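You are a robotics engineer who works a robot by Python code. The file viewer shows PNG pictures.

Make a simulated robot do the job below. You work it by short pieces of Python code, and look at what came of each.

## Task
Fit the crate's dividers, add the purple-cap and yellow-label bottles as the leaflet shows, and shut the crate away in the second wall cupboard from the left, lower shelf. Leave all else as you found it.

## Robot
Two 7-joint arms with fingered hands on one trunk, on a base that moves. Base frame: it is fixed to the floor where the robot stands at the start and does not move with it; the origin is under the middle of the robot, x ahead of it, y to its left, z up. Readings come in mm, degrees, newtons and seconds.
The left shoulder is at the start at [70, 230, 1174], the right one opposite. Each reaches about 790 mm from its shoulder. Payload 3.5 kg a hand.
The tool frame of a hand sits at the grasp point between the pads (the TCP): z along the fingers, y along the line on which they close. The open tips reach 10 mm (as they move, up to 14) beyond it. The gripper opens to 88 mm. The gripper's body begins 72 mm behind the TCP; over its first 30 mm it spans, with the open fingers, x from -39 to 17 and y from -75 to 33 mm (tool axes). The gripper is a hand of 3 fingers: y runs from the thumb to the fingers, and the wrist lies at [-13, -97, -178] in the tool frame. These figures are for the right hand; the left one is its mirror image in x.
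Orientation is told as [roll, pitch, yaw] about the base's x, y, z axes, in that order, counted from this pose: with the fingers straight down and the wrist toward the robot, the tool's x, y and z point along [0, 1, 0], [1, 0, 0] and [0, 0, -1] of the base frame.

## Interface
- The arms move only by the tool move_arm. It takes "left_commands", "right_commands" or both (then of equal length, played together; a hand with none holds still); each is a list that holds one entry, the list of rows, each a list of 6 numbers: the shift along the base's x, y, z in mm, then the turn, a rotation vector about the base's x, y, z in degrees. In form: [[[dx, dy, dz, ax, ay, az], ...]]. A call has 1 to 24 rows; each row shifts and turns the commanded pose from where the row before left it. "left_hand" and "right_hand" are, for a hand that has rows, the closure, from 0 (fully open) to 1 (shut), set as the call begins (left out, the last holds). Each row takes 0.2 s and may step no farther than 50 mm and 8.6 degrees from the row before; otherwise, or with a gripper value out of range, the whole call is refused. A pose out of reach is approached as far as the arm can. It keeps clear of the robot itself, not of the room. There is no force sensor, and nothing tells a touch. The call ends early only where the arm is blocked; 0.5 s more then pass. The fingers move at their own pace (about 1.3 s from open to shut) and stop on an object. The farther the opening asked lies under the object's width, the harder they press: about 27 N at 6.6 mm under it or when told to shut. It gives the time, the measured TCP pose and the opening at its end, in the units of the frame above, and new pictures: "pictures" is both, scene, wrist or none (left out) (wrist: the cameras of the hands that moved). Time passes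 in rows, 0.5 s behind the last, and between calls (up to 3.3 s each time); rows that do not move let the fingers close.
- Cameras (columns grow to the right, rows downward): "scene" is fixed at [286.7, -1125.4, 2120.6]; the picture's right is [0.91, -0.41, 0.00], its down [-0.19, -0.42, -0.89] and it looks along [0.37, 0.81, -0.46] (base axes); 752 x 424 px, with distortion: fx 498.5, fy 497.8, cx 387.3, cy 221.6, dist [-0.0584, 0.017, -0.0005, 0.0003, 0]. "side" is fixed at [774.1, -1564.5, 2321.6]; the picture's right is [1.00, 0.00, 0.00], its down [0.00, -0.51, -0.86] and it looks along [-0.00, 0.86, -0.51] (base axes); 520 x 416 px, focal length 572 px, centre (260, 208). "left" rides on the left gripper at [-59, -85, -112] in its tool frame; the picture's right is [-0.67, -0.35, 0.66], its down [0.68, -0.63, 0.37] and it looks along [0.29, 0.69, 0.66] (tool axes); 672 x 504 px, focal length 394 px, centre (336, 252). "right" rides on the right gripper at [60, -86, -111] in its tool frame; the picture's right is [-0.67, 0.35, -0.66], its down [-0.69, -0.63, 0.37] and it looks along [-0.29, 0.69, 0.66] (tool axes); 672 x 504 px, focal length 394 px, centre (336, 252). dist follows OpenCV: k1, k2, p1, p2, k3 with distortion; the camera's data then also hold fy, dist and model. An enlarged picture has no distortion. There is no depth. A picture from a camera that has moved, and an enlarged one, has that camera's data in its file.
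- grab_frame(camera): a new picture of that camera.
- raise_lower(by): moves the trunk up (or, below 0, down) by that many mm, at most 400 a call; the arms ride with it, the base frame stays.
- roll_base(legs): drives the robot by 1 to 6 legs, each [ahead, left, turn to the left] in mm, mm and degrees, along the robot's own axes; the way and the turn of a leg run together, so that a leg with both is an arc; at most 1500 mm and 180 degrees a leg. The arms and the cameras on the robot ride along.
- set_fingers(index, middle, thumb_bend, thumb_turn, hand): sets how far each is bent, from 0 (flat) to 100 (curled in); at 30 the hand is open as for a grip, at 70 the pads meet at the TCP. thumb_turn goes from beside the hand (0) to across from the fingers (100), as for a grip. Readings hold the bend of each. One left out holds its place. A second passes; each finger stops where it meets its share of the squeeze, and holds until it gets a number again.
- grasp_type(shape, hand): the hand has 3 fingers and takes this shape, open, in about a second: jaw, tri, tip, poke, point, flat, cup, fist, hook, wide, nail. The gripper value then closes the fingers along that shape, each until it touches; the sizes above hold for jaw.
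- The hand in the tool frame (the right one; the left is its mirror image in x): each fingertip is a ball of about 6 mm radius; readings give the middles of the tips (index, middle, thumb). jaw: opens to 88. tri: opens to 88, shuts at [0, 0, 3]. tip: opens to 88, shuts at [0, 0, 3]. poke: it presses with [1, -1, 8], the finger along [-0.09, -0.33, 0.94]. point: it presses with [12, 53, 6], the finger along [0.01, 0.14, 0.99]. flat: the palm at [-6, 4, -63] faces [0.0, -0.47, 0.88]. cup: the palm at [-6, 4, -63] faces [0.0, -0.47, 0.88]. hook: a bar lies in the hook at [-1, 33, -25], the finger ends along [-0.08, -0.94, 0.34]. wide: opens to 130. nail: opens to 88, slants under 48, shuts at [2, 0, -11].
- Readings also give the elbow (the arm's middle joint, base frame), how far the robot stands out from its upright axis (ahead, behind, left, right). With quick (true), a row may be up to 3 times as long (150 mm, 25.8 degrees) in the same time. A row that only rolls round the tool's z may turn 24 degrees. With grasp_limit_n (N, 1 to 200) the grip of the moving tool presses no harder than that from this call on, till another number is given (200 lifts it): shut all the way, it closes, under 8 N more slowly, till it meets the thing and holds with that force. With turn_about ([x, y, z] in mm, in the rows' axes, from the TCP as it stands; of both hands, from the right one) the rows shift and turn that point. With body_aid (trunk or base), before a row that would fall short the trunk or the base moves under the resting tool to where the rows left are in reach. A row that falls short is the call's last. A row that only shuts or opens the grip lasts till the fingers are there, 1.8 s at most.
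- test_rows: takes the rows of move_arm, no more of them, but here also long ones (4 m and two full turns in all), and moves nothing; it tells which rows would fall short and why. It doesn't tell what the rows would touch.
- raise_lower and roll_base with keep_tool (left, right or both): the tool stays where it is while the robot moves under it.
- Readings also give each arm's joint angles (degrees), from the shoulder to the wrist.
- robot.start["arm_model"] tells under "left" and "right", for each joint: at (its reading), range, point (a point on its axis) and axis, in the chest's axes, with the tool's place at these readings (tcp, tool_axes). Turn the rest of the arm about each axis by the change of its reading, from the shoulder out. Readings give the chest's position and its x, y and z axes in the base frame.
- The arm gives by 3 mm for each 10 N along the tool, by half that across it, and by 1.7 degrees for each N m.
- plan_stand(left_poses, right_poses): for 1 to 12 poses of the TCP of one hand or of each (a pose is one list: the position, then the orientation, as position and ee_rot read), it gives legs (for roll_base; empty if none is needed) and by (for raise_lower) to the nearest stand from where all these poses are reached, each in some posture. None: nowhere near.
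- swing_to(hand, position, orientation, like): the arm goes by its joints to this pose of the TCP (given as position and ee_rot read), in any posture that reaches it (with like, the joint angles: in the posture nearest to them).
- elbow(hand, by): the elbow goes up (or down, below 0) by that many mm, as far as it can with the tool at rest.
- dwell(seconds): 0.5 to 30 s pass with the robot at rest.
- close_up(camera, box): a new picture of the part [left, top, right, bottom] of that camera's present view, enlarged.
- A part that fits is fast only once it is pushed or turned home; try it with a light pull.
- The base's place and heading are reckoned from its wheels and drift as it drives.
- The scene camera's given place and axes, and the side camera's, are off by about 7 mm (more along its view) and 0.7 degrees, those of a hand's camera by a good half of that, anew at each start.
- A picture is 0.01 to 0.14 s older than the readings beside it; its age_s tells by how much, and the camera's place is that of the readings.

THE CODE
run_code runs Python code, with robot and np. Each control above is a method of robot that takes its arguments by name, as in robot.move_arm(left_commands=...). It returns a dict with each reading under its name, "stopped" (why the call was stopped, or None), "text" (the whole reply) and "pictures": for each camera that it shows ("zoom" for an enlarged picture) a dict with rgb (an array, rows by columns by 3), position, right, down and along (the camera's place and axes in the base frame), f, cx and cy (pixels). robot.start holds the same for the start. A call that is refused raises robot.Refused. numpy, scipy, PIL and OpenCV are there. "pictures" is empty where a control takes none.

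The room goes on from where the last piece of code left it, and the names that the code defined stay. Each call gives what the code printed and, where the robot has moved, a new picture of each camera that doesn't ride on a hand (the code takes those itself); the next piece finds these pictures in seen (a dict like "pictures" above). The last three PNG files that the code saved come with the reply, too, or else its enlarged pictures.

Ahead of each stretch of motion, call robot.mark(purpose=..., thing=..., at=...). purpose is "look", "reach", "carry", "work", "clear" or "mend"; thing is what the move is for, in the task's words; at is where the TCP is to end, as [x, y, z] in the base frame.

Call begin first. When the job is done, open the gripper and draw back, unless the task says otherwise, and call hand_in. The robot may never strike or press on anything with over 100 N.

Request:
begin()

```text
The code runs in /workdir/runs/start0.
t: 0.0
left_position: [516.3, 261.3, 1419.8]
left_ee_rot: [0.0, 0.1, 0.1]
left_finger_gap: 87.7
left_shape: jaw
left_bend: [30.0, 30.0, 30.0, 97.0]
left_fingertips: [[-4.9, 49.5, 2.1], [8.6, 50.2, 3.1], [-0.3, -49.6, 1.4]]
left_joint angles: [135.3, 60.5, -63.7, 53.6, 138.4, -137.8, 76.1]
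left_elbow: [256.9, 359.1, 1372.1]
right_position: [437.9, -161.3, 1418.2]
right_ee_rot: [0.2, 0.0, 0.0]
right_finger_gap: 87.5
right_shape: jaw
right_bend: [30.0, 30.0, 30.0, 97.0]
right_fingertips: [[4.8, 49.0, 2.0], [-8.4, 49.6, 2.7], [0.2, -50.0, 0.8]]
right_joint angles: [148.4, 62.2, -78.4, 74.5, 152.5, -132.6, 95.5]
right_elbow: [219.9, -351.7, 1405.6]
trunk travel left (down, up): [-225.0, 230.0]
robot x, y, heading: [-2.8, 0.3, 0.3]
stands out: [580.0, 250.0, 425.0, 420.0]
chest position: [14.8, -0.9, 1147.5]
chest axes: [[0.9898, 0.0, -0.1427], [0.0, 1.0, -0.0002], [0.1427, 0.0002, 0.9898]]
at 0 s; pictures: scene, side
```

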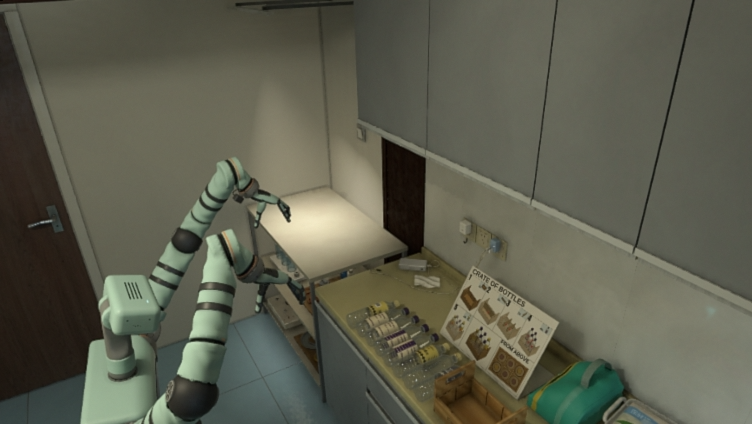

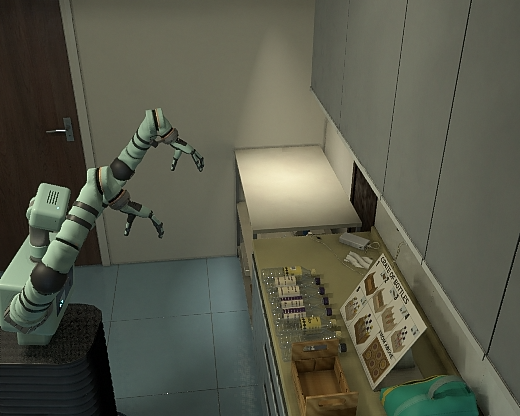

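```python
print(robot.start.keys())
print(robot.start['text'])
for k,v in robot.start['pictures'].items():
    print(k, {a:b for a,b in v.items() if a!='rgb'})
print(robot.start['arm_model'])
r=robot.close_up(camera='scene', box=[430,255,570,405])
r=robot.close_up(camera='side', box=[325,245,445,400])
r=robot.close_up(camera='scene', box=[340,285,540,424])
```

```text
dict_keys(['stopped', 'text', 't', 'left_position', 'left_ee_rot', 'left_finger_gap', 'left_shape', 'left_bend', 'left_fingertips', 'left_joint angles', 'left_elbow', 'right_position', 'right_ee_rot', 'right_finger_gap', 'right_shape', 'right_bend', 'right_fingertips', 'right_joint angles', 'right_elbow', 'trunk travel left (down, up)', 'robot x, y, heading', 'stands out', 'chest position', 'chest axes', 'pictures', 'arm_model'])
t: 0.0
left_position: [516.3, 261.3, 1419.8]
left_ee_rot: [0.0, 0.1, 0.1]
left_finger_gap: 87.7
left_shape: jaw
left_bend: [30.0, 30.0, 30.0, 97.0]
left_fingertips: [[-4.9, 49.5, 2.1], [8.6, 50.2, 3.1], [-0.3, -49.6, 1.4]]
left_joint angles: [135.3, 60.5, -63.7, 53.6, 138.4, -137.8, 76.1]
left_elbow: [256.9, 359.1, 1372.1]
right_position: [437.9, -161.3, 1418.2]
right_ee_rot: [0.2, 0.0, 0.0]
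right_finger_gap: 87.5
right_shape: jaw
right_bend: [30.0, 30.0, 30.0, 97.0]
right_fingertips: [[4.8, 49.0, 2.0], [-8.4, 49.6, 2.7], [0.2, -50.0, 0.8]]
right_joint angles: [148.4, 62.2, -78.4, 74.5, 152.5, -132.6, 95.5]
right_elbow: [219.9, -351.7, 1405.6]
trunk travel left (down, up): [-225.0, 230.0]
robot x, y, heading: [-2.8, 0.3, 0.3]
stands out: [580.0, 250.0, 425.0, 420.0]
chest position: [14.8, -0.9, 1147.5]
chest axes: [[0.9898, 0.0, -0.1427], [0.0, 1.0, -0.0002], [0.1427, 0.0002, 0.9898]]
scene {'position': array([  286.7, -1125.4,  2120.6]), 'right': array([ 0.9115, -0.4113,  0.    ]), 'down': array([-0.1878, -0.4162, -0.8896]), 'along': array([ 0.3659,  0.8109, -0.4567]), 'f': 498.5, 'cx': 387.3, 'cy': 221.6, 'fy': 497.8, 'dist': array([-0.0584,  0.017 , -0.0005,  0.0003,  0.    ]), 'model': 'radial', 'age_s': 0.098}
right {'position': array([ 351.4, -102.3, 1528.9]), 'right': array([ 0.349 , -0.6711,  0.654 ]), 'down': array([-0.6299, -0.6847, -0.3666]), 'along': array([ 0.6938, -0.284 , -0.6617]), 'f': 393.7, 'cx': 336.0, 'cy': 252.0, 'age_s': 0.048}
left {'position': array([ 431.6,  202.7, 1532.8]), 'right': array([-0.3496, -0.6713, -0.6536]), 'down': array([-0.6294,  0.6851, -0.3668]), 'along': array([ 0.694 ,  0.2831, -0.6621]), 'f': 393.7, 'cx': 336.0, 'cy': 252.0, 'age_s': 0.038}
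side {'position': array([  774.1, -1564.5,  2321.6]), 'right': array([1.    , 0.0027, 0.    ]), 'down': array([ 0.0013, -0.505 , -0.8631]), 'along': array([-0.0023,  0.8631, -0.505 ]), 'f': 571.5, 'cx': 260.0, 'cy': 208.0, 'age_s': 0.069}
{'left': {'at': [135.3, 60.46, -63.72, 53.64, 138.42, -137.81, 76.11], 'range': [[-66.0, 170.0], [-23.0, 147.0], [-147.0, 147.0], [2.0, 144.0], [-164.0, 164.0], [-164.0, 164.0], [-172.0, 172.0]], 'point': [[36.5, 172.8, 0.9], [50.4, 230.1, 33.5], [96.5, 275.4, 96.6], [207.3, 356.8, 258.9], [253.4, 347.9, 342.6], [330.4, 273.4, 504.8], [369.5, 273.5, 466.1]], 'axis': [[0.0009, -0.9553, -0.2957], [-0.7127, -0.208, 0.6699], [-0.5101, -0.5018, -0.6986], [0.8522, -0.1852, -0.4893], [-0.3959, 0.383, -0.8346], [-0.9466, -0.2085, -0.2459], [-0.711, -0.0001, 0.7032]], 'slides': [False, False, False, False, False, False, False], 'tcp': [452.0, 260.8, 342.9], 'tool_axes': [[-0.0006, 1.0, -0.0004], [0.9895, 0.0006, 0.1447], [0.1447, -0.0003, -0.9895]]}, 'right': {'at': [148.4, 62.22, -78.44, 74.54, 152.52, -132.62, 95.49], 'range': [[-66.0, 170.0], [-23.0, 147.0], [-147.0, 147.0], [2.0, 144.0], [-164.0, 164.0], [-164.0, 164.0], [-172.0, 172.0]], 'point': [[36.5, -173.3, 0.8], [46.8, -229.8, 36.1], [80.1, -274.8, 107.0], [163.2, -354.7, 285.8], [197.8, -311.0, 363.8], [252.6, -174.4, 490.8], [291.8, -174.3, 452.1]], 'axis': [[-0.0008, -0.9554, 0.2953], [0.8532, -0.1547, -0.4981], [0.368, -0.4981, 0.7851], [-0.91, -0.0194, 0.4142], [0.2823, 0.7027, 0.6531], [0.9616, 0.0822, 0.2618], [0.7114, 0.0009, -0.7028]], 'slides': [False, False, False, False, False, False, False], 'tcp': [374.3, -161.5, 328.9], 'tool_axes': [[0.0003, 1.0, 0.0015], [0.9894, -0.0005, 0.1451], [0.1451, 0.0015, -0.9894]]}}
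at 0 s; pictures: 002_zoom.png, 003_zoom.png, 004_zoom.png
```

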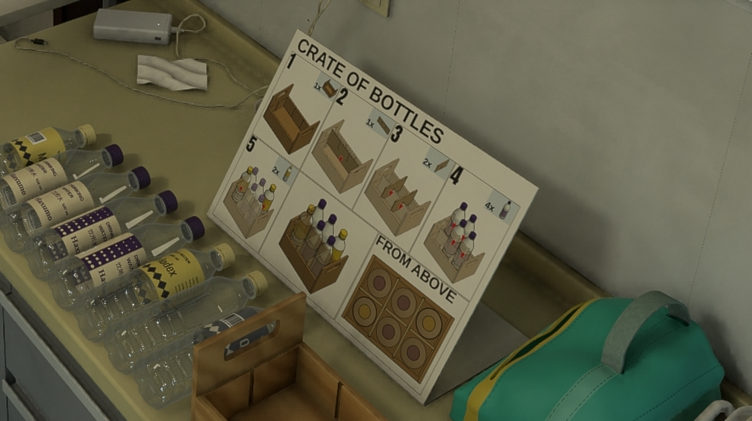

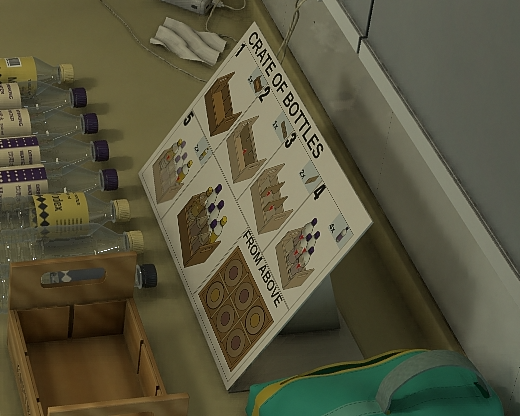

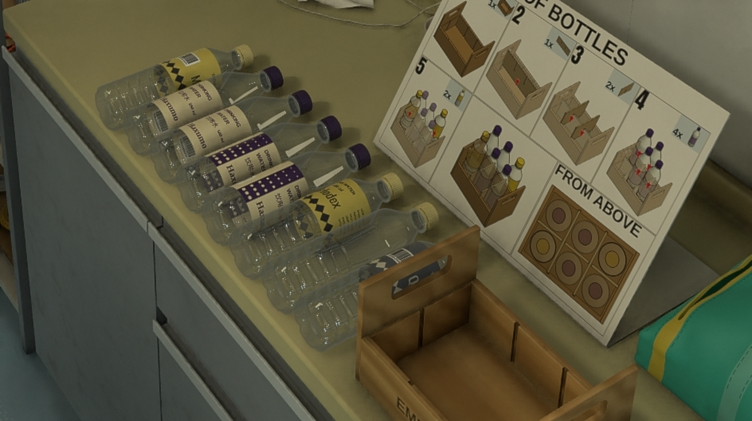

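```python
from PIL import Image
import cv2
def save(p,name,scale=1):
    im=Image.fromarray(p['rgb'])
    if scale!=1: im=im.resize((int(im.width*scale),int(im.height*scale)),Image.LANCZOS)
    im.save(name)
L0=robot.grab_frame(camera='left')['pictures']['left']
R0=robot.grab_frame(camera='right')['pictures']['right']
save(L0,'l.png',1.5);save(R0,'r.png',1.5)
save(robot.start['pictures']['scene'],'s.png',2)
```

```text
at 0 s; pictures: l.png, r.png, s.png
```

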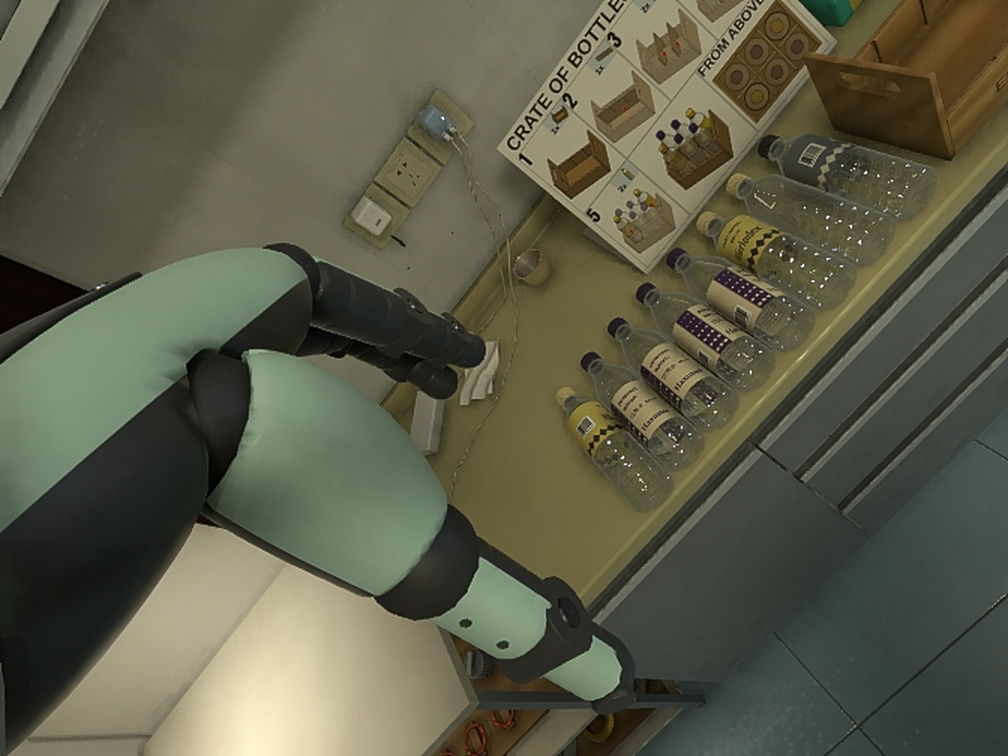

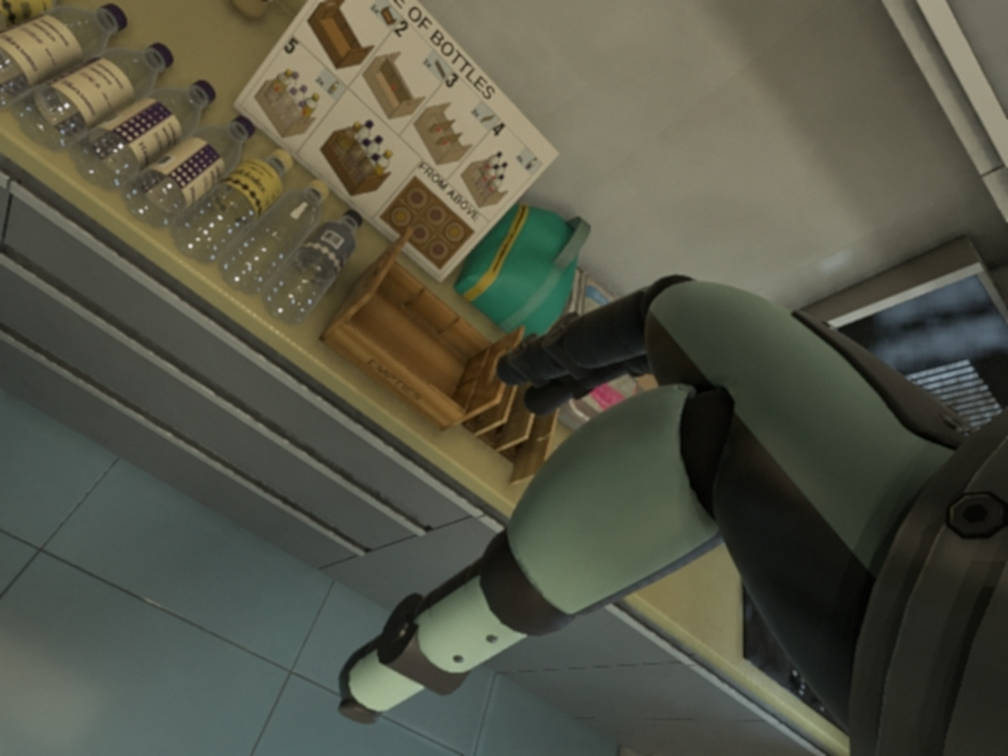

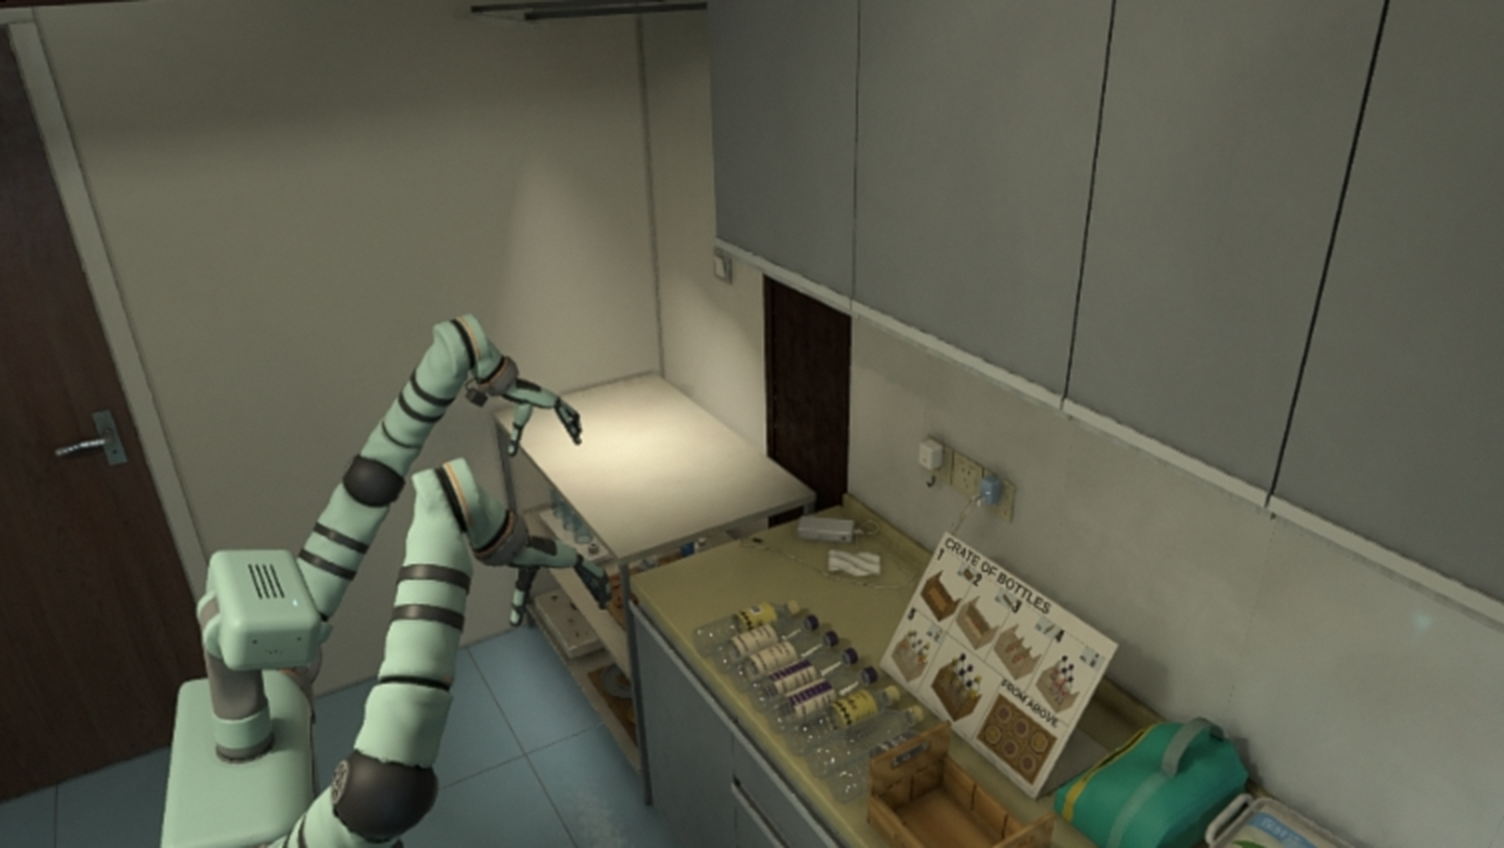

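```python
Z={}
Z['r_div']=robot.close_up(camera='right', box=[280,210,420,335])['pictures']['zoom']
Z['r_leaf']=robot.close_up(camera='right', box=[150,0,380,195])['pictures']['zoom']
Z['l_leaf']=robot.close_up(camera='left', box=[325,0,565,190])['pictures']['zoom']
```

```text
at 0 s; pictures: 007_zoom.png, 008_zoom.png, 009_zoom.png
```

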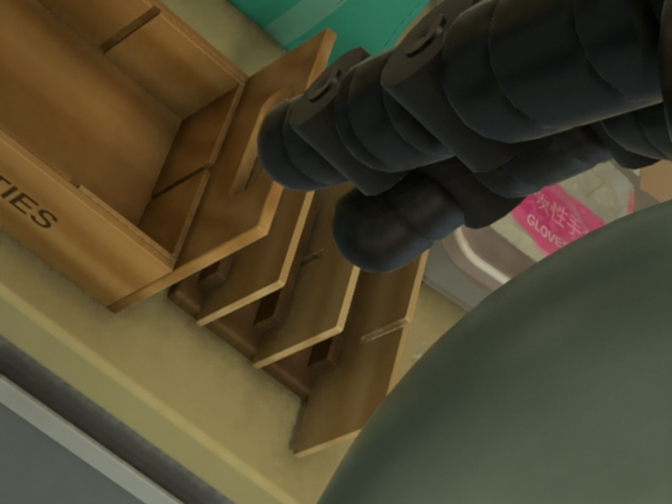

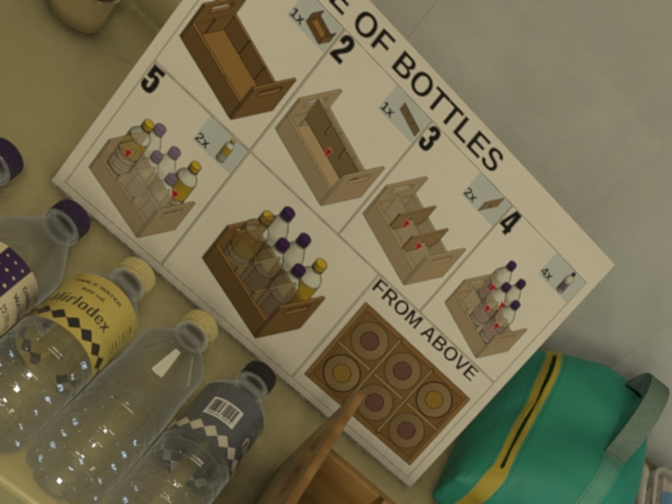

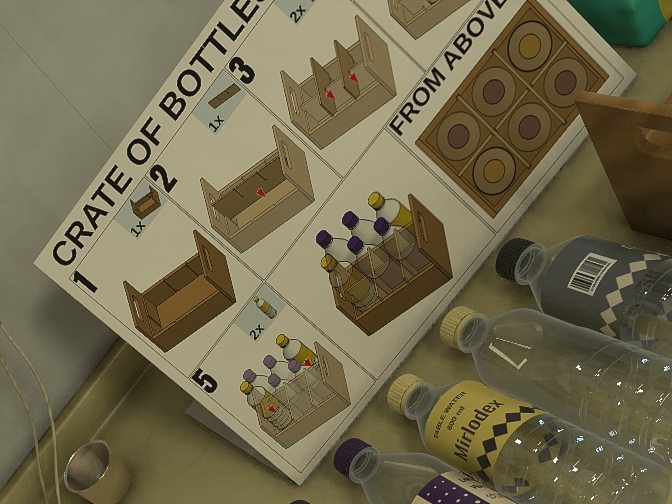

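```python
Z['s1']=robot.close_up(camera='scene', box=[455,268,525,335])['pictures']['zoom']
Z['s2']=robot.close_up(camera='scene', box=[485,295,560,400])['pictures']['zoom']
Z['s3']=robot.close_up(camera='scene', box=[438,305,508,370])['pictures']['zoom']
```

```text
at 0 s; pictures: 010_zoom.png, 011_zoom.png, 012_zoom.png
```

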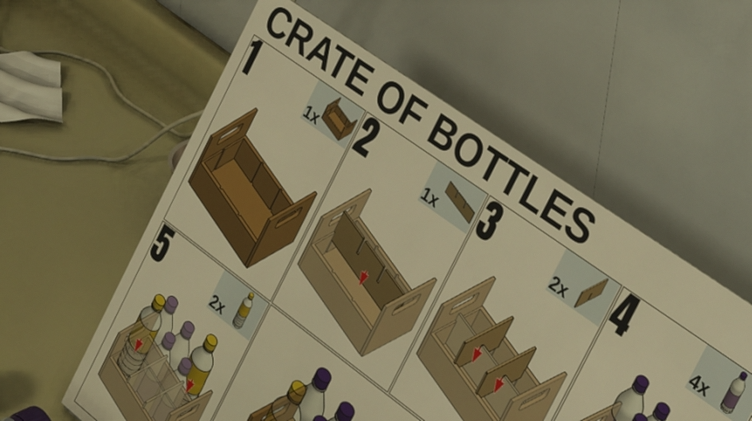

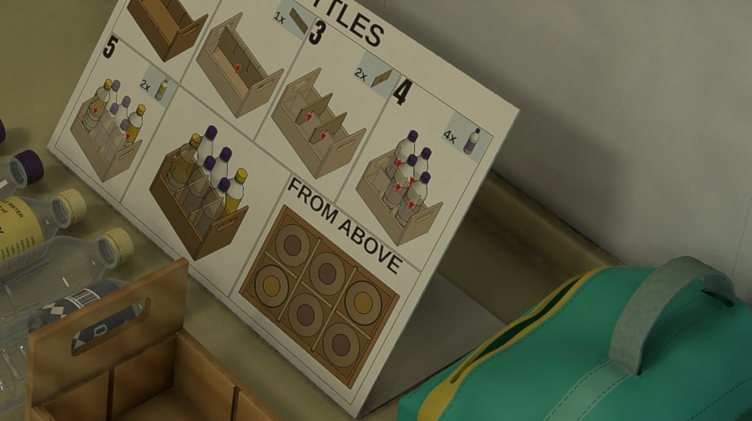

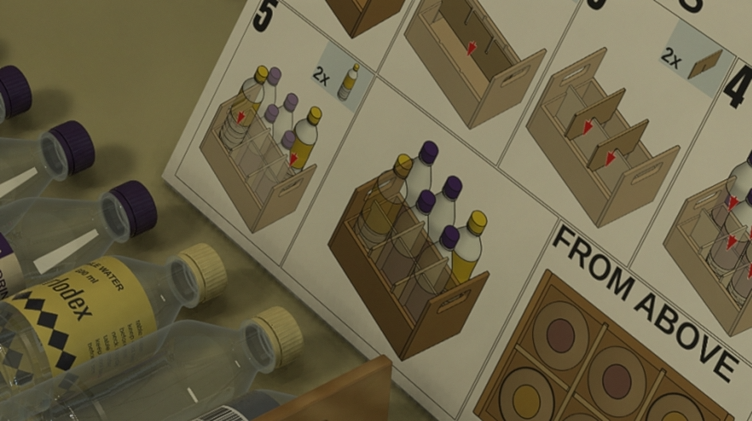

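```python
from scipy.spatial.transform import Rotation as Rot
from scipy.optimize import least_squares
np.set_printoptions(precision=1,suppress=True,linewidth=160)
def ray(p,uv):
    u,v=uv
    fy=p.get('fy',p['f'])
    x=(u-p['cx'])/p['f']; y=(v-p['cy'])/fy
    if p.get('dist') is not None and np.any(p['dist']):
        K=np.array([[p['f'],0,p['cx']],[0,fy,p['cy']],[0,0,1]])
        x,y=cv2.undistortPoints(np.array([[[u,v]]],float),K,np.array(p['dist'],float))[0,0]
    d=x*np.array(p['right'])+y*np.array(p['down'])+np.array(p['along'])
    return np.array(p['position'],float),d/np.linalg.norm(d)
def proj(p,X):
    X=np.atleast_2d(np.array(X,float))-p['position']
    c=np.stack([X@p['right'],X@p['down'],X@p['along']],1)
    x=c[:,0]/c[:,2];y=c[:,1]/c[:,2]
    if p.get('dist') is not None and np.any(p['dist']):
        k1,k2,p1,p2,k3=p['dist'];r2=x*x+y*y;s=1+k1*r2+k2*r2**2+k3*r2**3
        x,y=x*s+2*p1*x*y+p2*(r2+2*x*x),y*s+p1*(r2+2*y*y)+2*p2*x*y
    return np.stack([p['cx']+p['f']*x,p['cy']+p.get('fy',p['f'])*y],1)
def tri(*obs):
    A=np.zeros((3,3));b=np.zeros(3);rs=[]
    for p,uv in obs:
        o,d=ray(p,uv);M=np.eye(3)-np.outer(d,d);A+=M;b+=M@o;rs.append((o,M))
    X=np.linalg.solve(A,b)
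    return X,np.array([np.linalg.norm(M@(X-o)) for o,M in rs])
def hit(p,uv,val,ax=2):
    o,d=ray(p,uv);return o+d*(val-o[ax])/d[ax]
def zoom(cam,box,name=None):
    z=robot.close_up(camera=cam,box=[int(b) for b in box])['pictures']['zoom']
    if name: Z[name]=z
    return z
z=zoom('scene',[420,345,560,424],'sc_crate');print({a:b for a,b in z.items() if a!='rgb'},z['rgb'].shape)
zoom('side',[275,330,380,416],'si_crate')
zoom('right',[205,140,365,295],'r_crate');
```

```text
{'position': array([  286.7, -1125.4,  2120.6]), 'right': array([ 0.9, -0.4,  0. ]), 'down': array([-0.2, -0.4, -0.9]), 'along': array([ 0.4,  0.8, -0.5]), 'f': 2559.0, 'cx': -158.7, 'cy': -637.1, 'age_s': 0.098} (421, 752, 3)
at 0 s; pictures: 013_zoom.png, 014_zoom.png, 015_zoom.png
```

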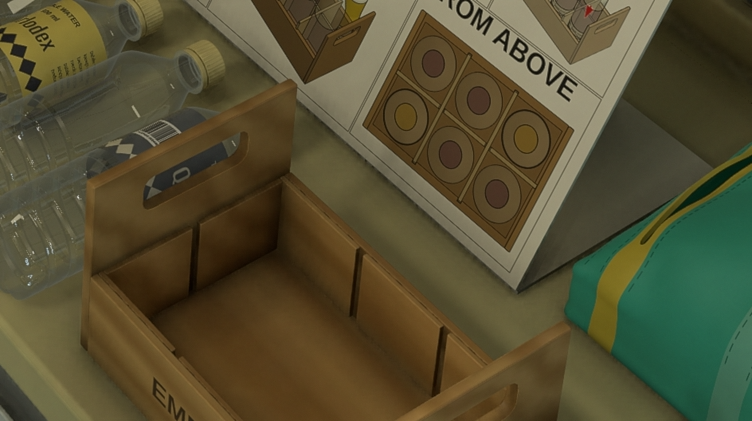

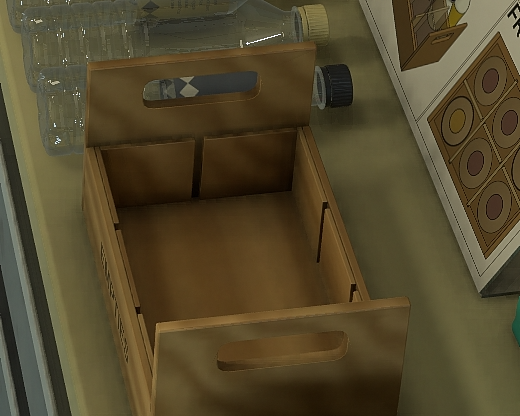

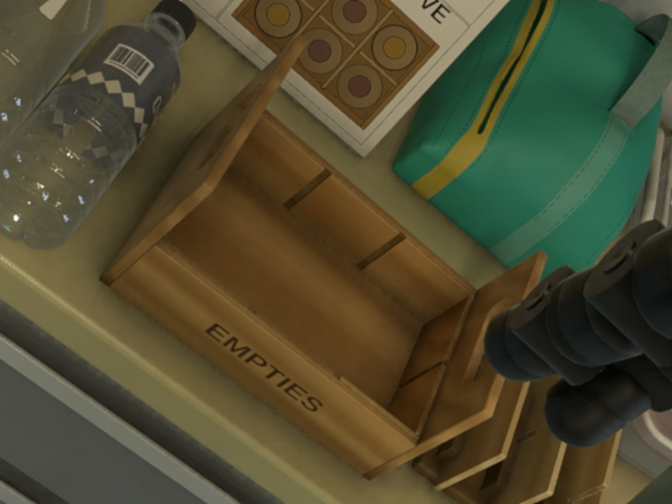

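```python
zoom('left',[512,0,672,120],'l_crate')
zoom('left',[350,80,650,350],'l_bot')
zoom('side',[250,255,360,365],'si_bot');
```

```text
at 0 s; pictures: 016_zoom.png, 017_zoom.png, 018_zoom.png
```

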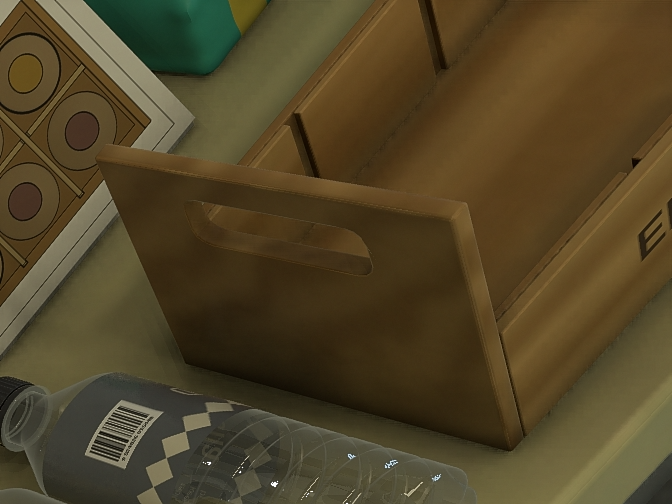

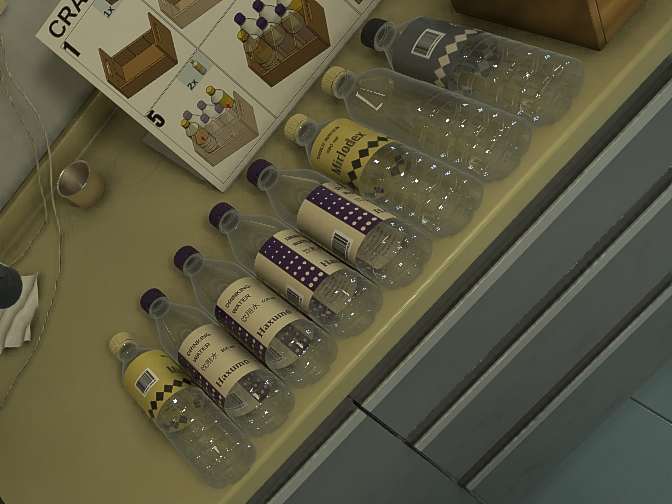

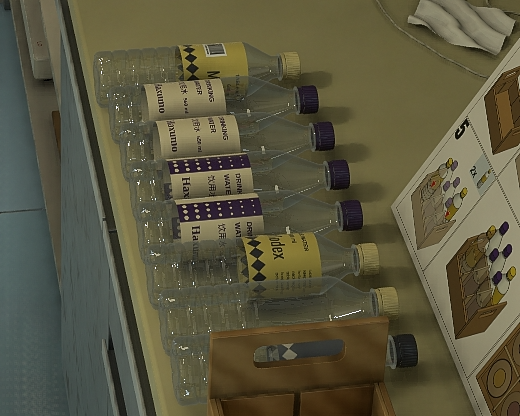

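```python
pts={
'LtfO':[('sc_crate',(87,180)),('si_crate',(87,62)),('r_crate',(205,183)),('l_crate',(454,218))],
'LtbO':[('sc_crate',(290,80)),('si_crate',(314,42)),('r_crate',(301,36)),('l_crate',(96,158))],
'LbfO':[('sc_crate',(81,345)),('r_crate',(101,279)),('l_crate',(510,450))],
'RtbI':[('sc_crate',(563,322)),('si_crate',(408,297)),('r_crate',(541,251))],
'RtfI':[('si_crate',(156,323)),('r_crate',(484,411))],
'leafBR':[('sc_crate',(517,291)),('si_crate',(481,294)),('r_crate',(364,156)),('l_crate',(196,119))],
'leafBL':[('l_leaf',(300,486)),('r_leaf',(52,183)),('si_bot',(391,208)),('s3',(162,178))],
'leafTR':[('r_leaf',(614,264)),('s2',(519,110))],
}
for k,o in pts.items():
    print(k,*tri(*[(Z[c],uv) for c,uv in o]))
zoom('scene',[345,0,560,220],'sc_cup1')
zoom('side',[290,60,520,400],'si_cup')
zoom('left',[0,0,160,120],'l_cup');
```

```text
LtfO [ 887.4 -128.8  959.4] [14.2 10.8  8.5  4. ]
LtbO [1047.9 -107.   958.3] [14.7 10.6  9.9  4.9]
LbfO [ 895.9 -128.4  815. ] [10.2 10.9  3.4]
RtbI [1080.6 -336.2  955.5] [17.2  9.7  8.7]
RtfI [ 911.5 -355.5  951.6] [1.4 1.4]
leafBR [1161.7 -212.9  823.9] [17.3 11.3 10.8  3.6]
leafBL [1098.2  201.3  823.3] [ 6.2 10.2 12.1 16. ]
leafTR [1327.7 -183.7 1074.2] [11.6 11.6]
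at 0 s; pictures: 019_zoom.png, 020_zoom.png, 021_zoom.png
```

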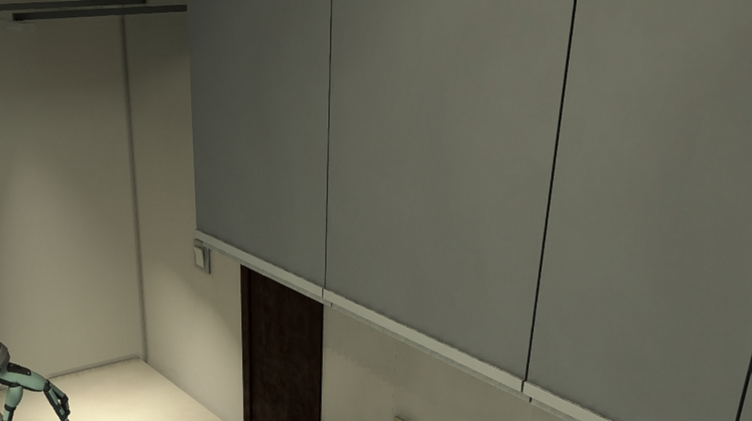

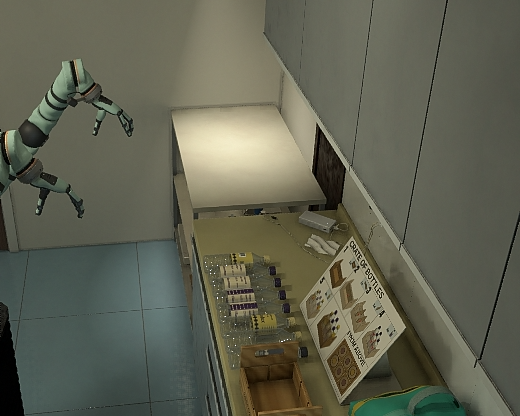

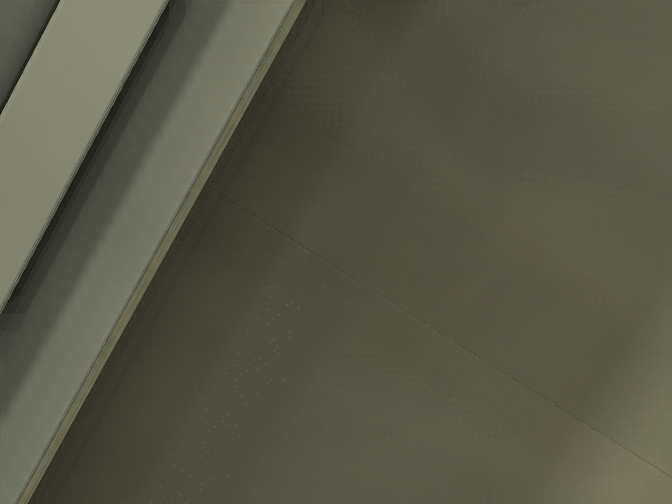

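```python
zoom('scene',[345,105,455,175],'sc_h1')
zoom('scene',[500,175,660,270],'sc_h2')
zoom('right',[560,0,672,170],'r_h');
```

```text
at 0 s; pictures: 022_zoom.png, 023_zoom.png, 024_zoom.png
```

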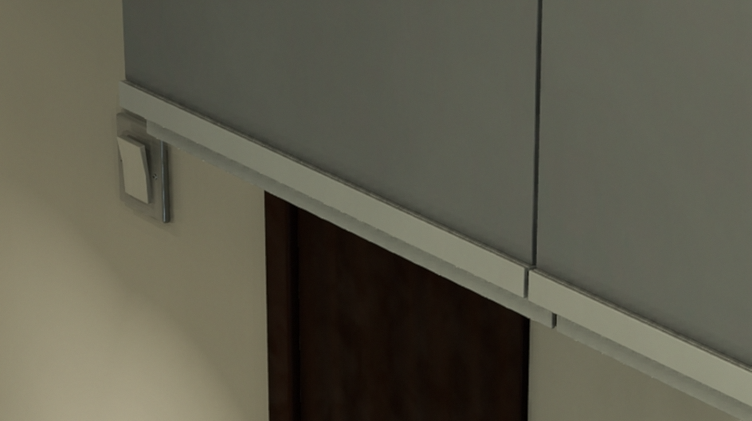

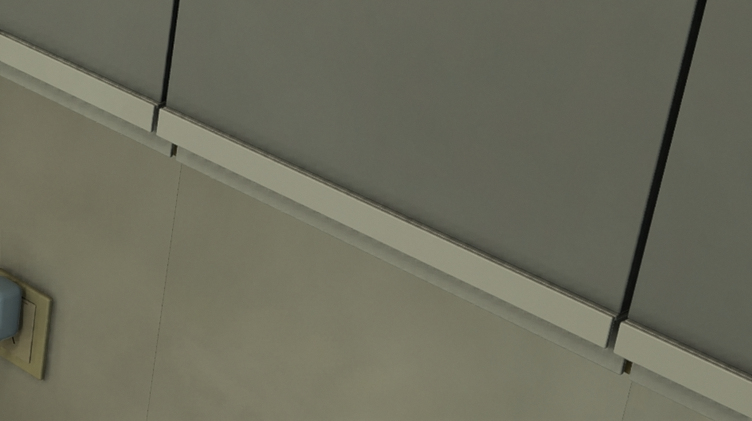

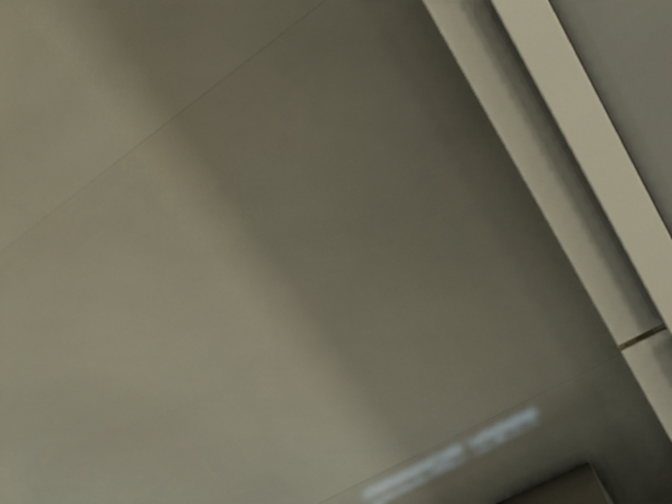

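```python
zoom('side',[295,70,405,200],'si_h1')
zoom('side',[370,190,520,380],'si_h2')
zoom('scene',[410,135,450,170],'sc_h3');
```

```text
at 0 s; pictures: 025_zoom.png, 026_zoom.png, 027_zoom.png
```

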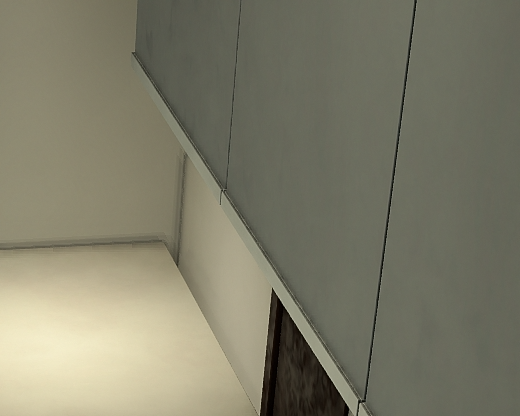

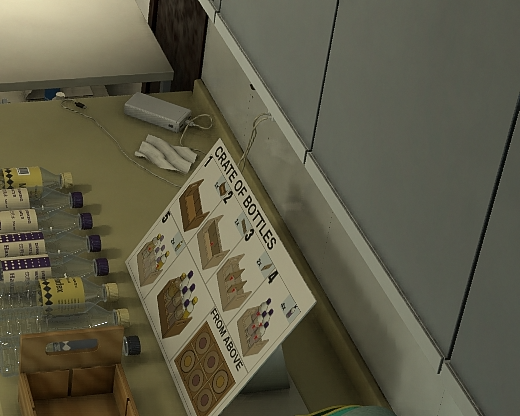

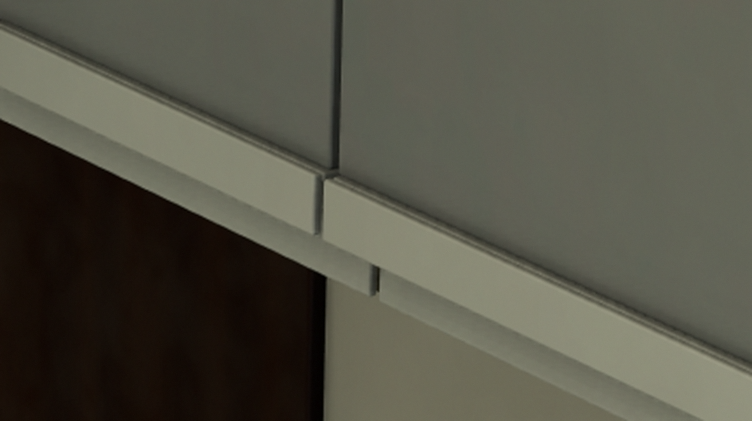

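```python
zoom('scene',[240,185,320,235],'sc_lh')
zoom('scene',[240,270,320,320],'sc_rh')
zoom('side',[110,130,220,250],'si_hands');
```

```text
at 0 s; pictures: 028_zoom.png, 029_zoom.png, 030_zoom.png
```

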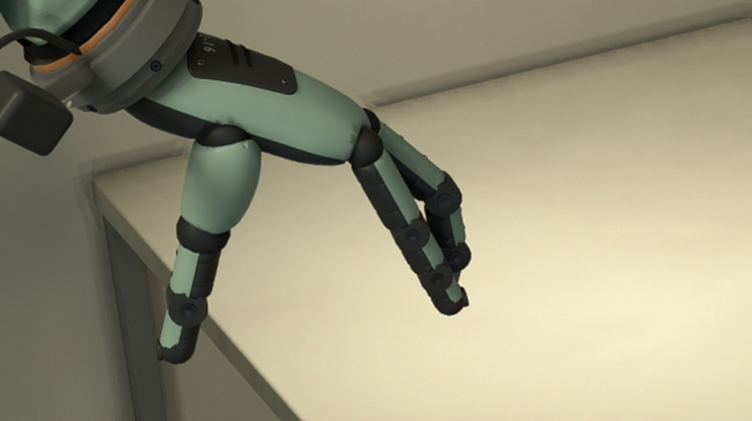

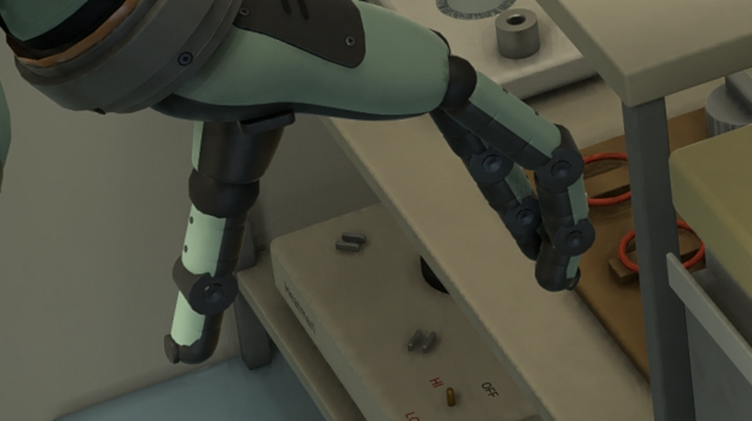

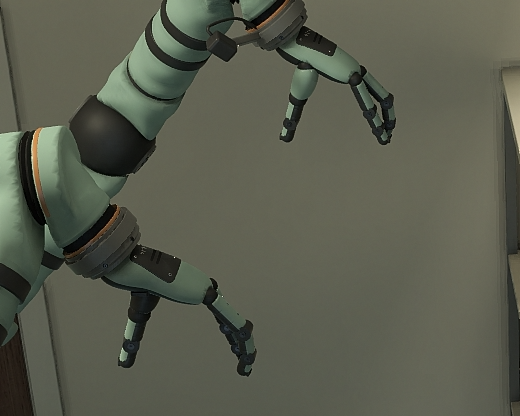

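```python
R0m=np.array([[0,1,0],[1,0,0],[0,0,-1.]]).T
def rpy2R(rpy): return Rot.from_euler('xyz',rpy,degrees=True).as_matrix()@R0m
def R2rpy(R): return Rot.from_matrix(R@R0m.T).as_euler('xyz',degrees=True)
S0=robot.start
def tips(s,h):
    R=rpy2R(s[h+'_ee_rot']);return np.array(s[h+'_position'])+np.array(s[h+'_fingertips'])@R.T
camof={}
for k in Z:
    camof[k]={'sc':'scene','si':'side','r_':'right','l_':'left','s1':'scene','s2':'scene','s3':'scene'}[k[:2]]
Z['L0']=L0;Z['R0']=R0;camof['L0']='left';camof['R0']='right'
def corr(p,c):
    M=np.stack([p['right'],p['down'],p['along']],1)
    U,_,Vt=np.linalg.svd(M);M=U@Vt
    M2=M@Rot.from_rotvec(np.radians(c[3:])).as_matrix()
    q=dict(p);q['position']=np.array(p['position'])+M@c[:3];q['right'],q['down'],q['along']=M2.T
    return q
tl=tips(S0,'left');tr=tips(S0,'right')
print(tl,tr)
for k in ['sc_lh','si_hands','L0']: print(k,proj(Z[k],tl))
for k in ['sc_rh','si_hands','R0','r_div']: print(k,proj(Z[k],tr))
zoom('left',[255,185,345,275],'l_tip');zoom('left',[365,410,445,490],'l_th');zoom('right',[210,410,290,490],'r_th')
camof.update(l_tip='left',l_th='left',r_th='right')
print(proj(Z['l_tip'],tl),proj(Z['l_th'],tl),proj(Z['r_th'],tr))
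```

```text
[[ 565.8  256.5 1417.6]
 [ 566.5  270.  1416.6]
 [ 466.7  260.9 1418.5]] [[ 486.9 -156.5 1416.2]
 [ 487.5 -169.7 1415.5]
 [ 387.9 -161.1 1417.4]]
sc_lh [[428.8 301.6]
 [422.  288.7]
 [156.2 345.6]]
si_hands [[390.7 134. ]
 [392.6 129.1]
 [294.4 131.2]]
L0 [[319.5 240.6]
 [302.  259.9]
 [414.9 453.8]]
sc_rh [[514.6 247.4]
 [529.2 274.4]
 [167.3 341.1]]
si_hands [[253.7 353.3]
 [252.2 362.6]
 [135.3 354.9]]
R0 [[357.3 237.2]
 [374.7 256.2]
 [265.5 449.7]]
r_div [[365.6 109.5]
 [435.6 186.1]
 [ -4.5 966.3]]
[[ 445.2  311.1]
 [ 347.1  419.7]
 [ 979.7 1505.1]] [[ -202.7 -1067.5]
 [ -313.   -945.4]
 [  398.6   275.7]] [[ 1012.1 -1088.9]
 [ 1121.6  -969.2]
 [  434.    249.9]]
at 0 s; pictures: 031_zoom.png, 032_zoom.png, 033_zoom.png
```

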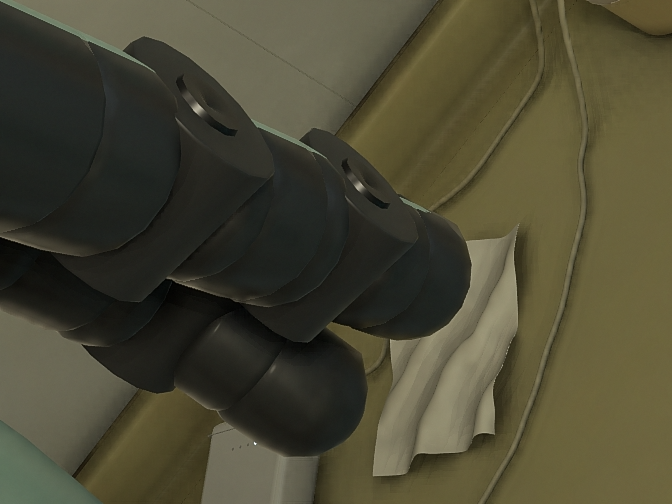

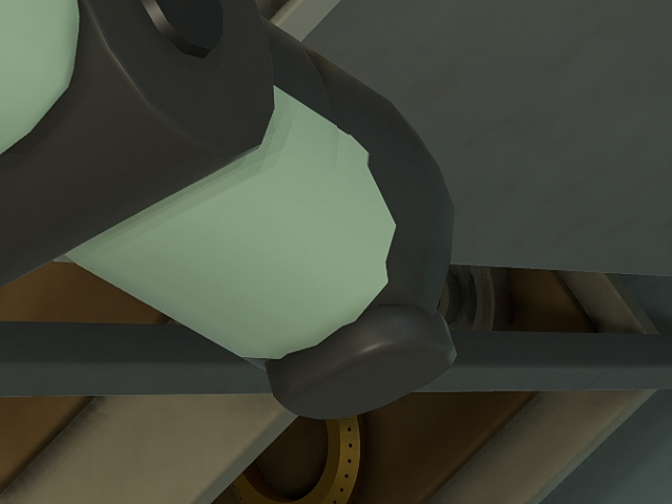

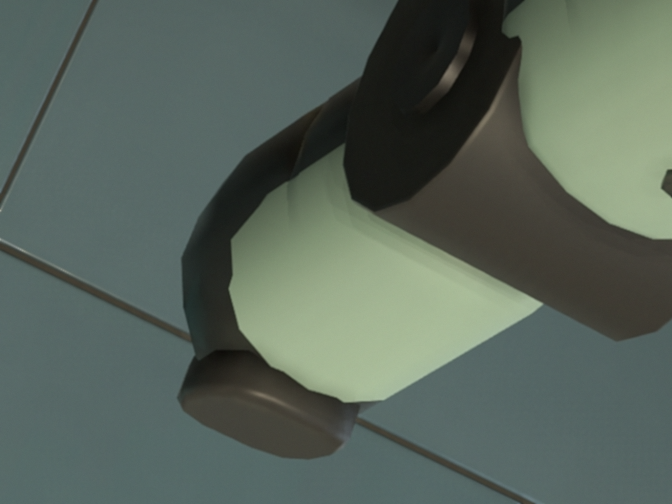

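```python
camof.update({k:{'sc':'scene','si':'side','r_':'right','l_':'left'}[k[:2]] for k in Z if k not in camof})
known={'lI':tl[0],'lM':tl[1],'lT':tl[2],'rI':tr[0],'rM':tr[1],'rT':tr[2]}
pts.update({
'lI':[('l_tip',(402,271)),('sc_lh',(449,299)),('si_hands',(383,138))],
'lM':[('l_tip',(299,389))],
'lT':[('l_th',(325,235)),('sc_lh',(176,347)),('si_hands',(286,135))],
'rI':[('r_div',(309,141))],
'rM':[('r_div',(383,222)),('sc_rh',(556,272)),('si_hands',(244,369))],
'rT':[('r_th',(312,282)),('sc_rh',(193,346)),('si_hands',(126,361))],
'c0top':[('sc_h1',(120,82)),('si_h1',(132,54))],
'c1top':[('sc_h3',(320,177)),('si_h1',(221,191))],
'c1bot':[('sc_h3',(320,237)),('si_h1',(220,205))],
'c2top':[('sc_h2',(158,107)),('si_h1',(359,402))],
'c3top':[('sc_h2',(618,320)),('si_h2',(307,152))],
'leafTL':[('l_leaf',(34,263)),('si_h2',(219,137))],
})
pts['leafTR'].append(('si_h2',(317,301)))
cams=['scene','side','left','right']
CC={c:np.zeros(6) for c in cams}
def BA(verbose=True):
    names=list(pts)
    X0=np.array([known[k] if k in known else tri(*[(corr(Z[c],CC[camof[c]]),uv) for c,uv in pts[k]])[0] for k in names])
    def res(x,show=False):
        cc={c:x[6*i:6*i+6] for i,c in enumerate(cams)}
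        X=x[24:].reshape(-1,3);r=[]
        for c in cams:
            s=np.array([5,5,9,.5,.5,.5]) if c in('scene','side') else np.array([4,4,4,.35,.35,.35])
            r+=list(cc[c]/s)
        cache={}
        for k,P in zip(names,X):
            if k in known: r+=list((P-known[k])/0.6)
            for c,uv in pts[k]:
                if c not in cache: cache[c]=corr(Z[c],cc[camof[c]])
                q=cache[c];d=np.linalg.norm(P-q['position'])
                e=(proj(q,P)[0]-uv)
                sig=np.hypot(2.0,(0.6 if k in known else 0.4)*q['f']/d)
                r+=list(e/sig)
                if show and np.linalg.norm(e/sig)>2: print('  big',k,c,e)
        return np.array(r)
    x0=np.r_[np.concatenate([CC[c] for c in cams]),X0.ravel()]
    s=least_squares(res,x0,loss='soft_l1',f_scale=2)
    for i,c in enumerate(cams): CC[c]=s.x[6*i:6*i+6]
    PP=dict(zip(names,s.x[24:].reshape(-1,3)))
    res(s.x,True)
    if verbose:
        for c in cams: print(c,np.array2string(CC[c],precision=2))
        for k in names: print(k,PP[k])
    return PP
PP=BA()
def C(k): return corr(Z[k],CC[camof[k]])
```

```text
scene [ 0.09  0.55  5.1  -0.15 -0.29  0.71]
side [-0.   -3.12  2.05  0.08  0.22 -0.13]
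left [ 3.51  2.01  1.26 -0.25  0.03 -0.14]
right [ 6.07 -3.28 -4.3   0.17  0.06 -0.05]
LtfO [ 886.3 -125.6  960.5]
LtbO [1046.8 -103.6  958.7]
LbfO [ 887.5 -126.1  820.8]
RtbI [1078.9 -333.8  958.7]
RtfI [ 918.  -355.5  959.4]
leafBR [1159.8 -209.8  824.3]
leafBL [1097.4  205.1  822.9]
leafTR [1308.6 -185.4 1083.4]
lI [ 566.   256.3 1417.7]
lM [ 566.5  270.2 1416.7]
lT [ 466.7  260.9 1418.5]
rI [ 486.9 -156.3 1416.2]
rM [ 487.4 -169.9 1415.5]
rT [ 387.8 -161.  1417.1]
c0top [ 981.6  720.1 1570.9]
c1top [1041.3  255.4 1574.4]
c1bot [1041.5  255.  1557.2]
c2top [1103.4 -209.3 1575.4]
c3top [1143.8 -505.3 1575.5]
leafTL [1243.   227.3 1085.2]
at 0 s; pictures: none, as the robot has not moved
```

```python
TH=np.radians(7.54)
RW=Rot.from_rotvec([0,0,TH]).as_matrix()   # room -> base
def toR(X): return np.array(X,float)@RW
def toB(U): return np.array(U,float)@RW.T
for k in PP: print(k,toR(PP[k]))
caps_si=[(291,66),(308,100),(323,136),(338,174),(350,215),(367,258),(386,302),(404,350)]
caps_l=[(120,343),(151,300),(186,258),(221,214),(259,171),(296,127),(333,80),(373,32)]
for a,b in zip(caps_si,caps_l):
    X,e=tri((C('si_bot'),a),(C('l_bot'),b));print(toR(X),e)
# counter edge
for uv in [(215,503),(350,392),(500,238),(671,62)]: print('edge',toR(hit(C('l_bot'),uv,820)))
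for uv in [(0,255),(150,375),(310,500)]: print('edge r',toR(hit(C('r_crate'),uv,820)))
ud=toR(PP['c1top'])[0]
def hitR(p,uv,val,ax):
    o,d=ray(p,uv);o=toR(o);d=toR(d);return o+d*(val-o[ax])/d[ax]
print('gap4',hitR(C('si_h2'),(442,360),ud,0), hitR(C('r_h'),(666,327),ud+20,0),hitR(C('r_h'),(620,347),ud+20,0))
for uv in [(198,323),(281,286),(254,364),(342,330),(296,455),(170,296),(301,400),(110,310)]: print(uv,hitR(C('r_div'),uv,830,2),hitR(C('r_div'),uv,895,2))
zoom('scene',[300,235,460,325],'sc_ctr');
```

```text
LtfO [ 862.1 -240.8  960.5]
LtbO [1024.2 -240.1  958.7]
LbfO [ 863.2 -241.5  820.8]
RtbI [1025.8 -472.5  958.7]
RtfI [ 863.5 -472.8  959.4]
leafBR [1122.3 -360.1  824.3]
leafBL [1114.8   59.4  822.9]
leafTR [1272.9 -355.5 1083.4]
lI [ 594.7  179.8 1417.7]
lM [ 597.   193.5 1416.7]
lT [ 496.9  197.4 1418.5]
rI [ 462.2 -218.9 1416.2]
rM [ 460.9 -232.4 1415.5]
rT [ 363.3 -210.5 1417.1]
c0top [1067.6  585.  1570.9]
c1top [1065.8  116.6 1574.4]
c1bot [1065.9  116.1 1557.2]
c2top [1066.4 -352.3 1575.4]
c3top [1067.6 -651.1 1575.5]
leafTL [1262.1   62.2 1085.2]
[1054.4  281.2  852.2] [2.1 2.1]
[1059.8  216.   853.5] [2.4 2.4]
[1061.3  150.4  853.9] [1.6 1.6]
[1062.5   84.5  855.3] [1.8 1.8]
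[1060.2   19.2  855.3] [2.3 2.3]
[1062.5  -44.9  853.4] [2.2 2.2]
[1065.5 -109.8  853.8] [2.1 2.1]
[1066.5 -175.7  853.3] [2.3 2.3]
edge [835.6 329.1 820. ]
edge [811.2 149.5 820. ]
edge [808.2 -48.3 820. ]
edge [ 805.5 -249.1  820. ]
edge r [ 832.1 -182.4  820. ]
edge r [ 825.9 -302.6  820. ]
edge r [ 820.5 -443.8  820. ]
gap4 [1065.8 -951.6 1577.2] [1085.8 -652.7 1555.6] [1085.8 -650.9 1534.2]
(198, 323) [ 889.2 -529.2  830. ] [ 838.4 -494.2  895. ]
(281, 286) [ 954.7 -576.9  830. ] [ 897.8 -537.5  895. ]
(254, 364) [ 890.6 -576.4  830. ] [ 839.6 -537.1  895. ]
(342, 330) [ 958.2 -632.6  830. ] [ 901.  -588.1  895. ]
(296, 455) [ 854.3 -626.4  830. ] [ 806.6 -582.4  895. ]
(170, 296) [ 892.5 -504.6  830. ] [ 841.4 -471.8  895. ]
(301, 400) [ 890.7 -617.9  830. ] [ 839.7 -574.7  895. ]
(110, 310) [ 857.2 -471.5  830. ] [ 809.3 -441.8  895. ]
at 0 s; pictures: 034_zoom.png
```

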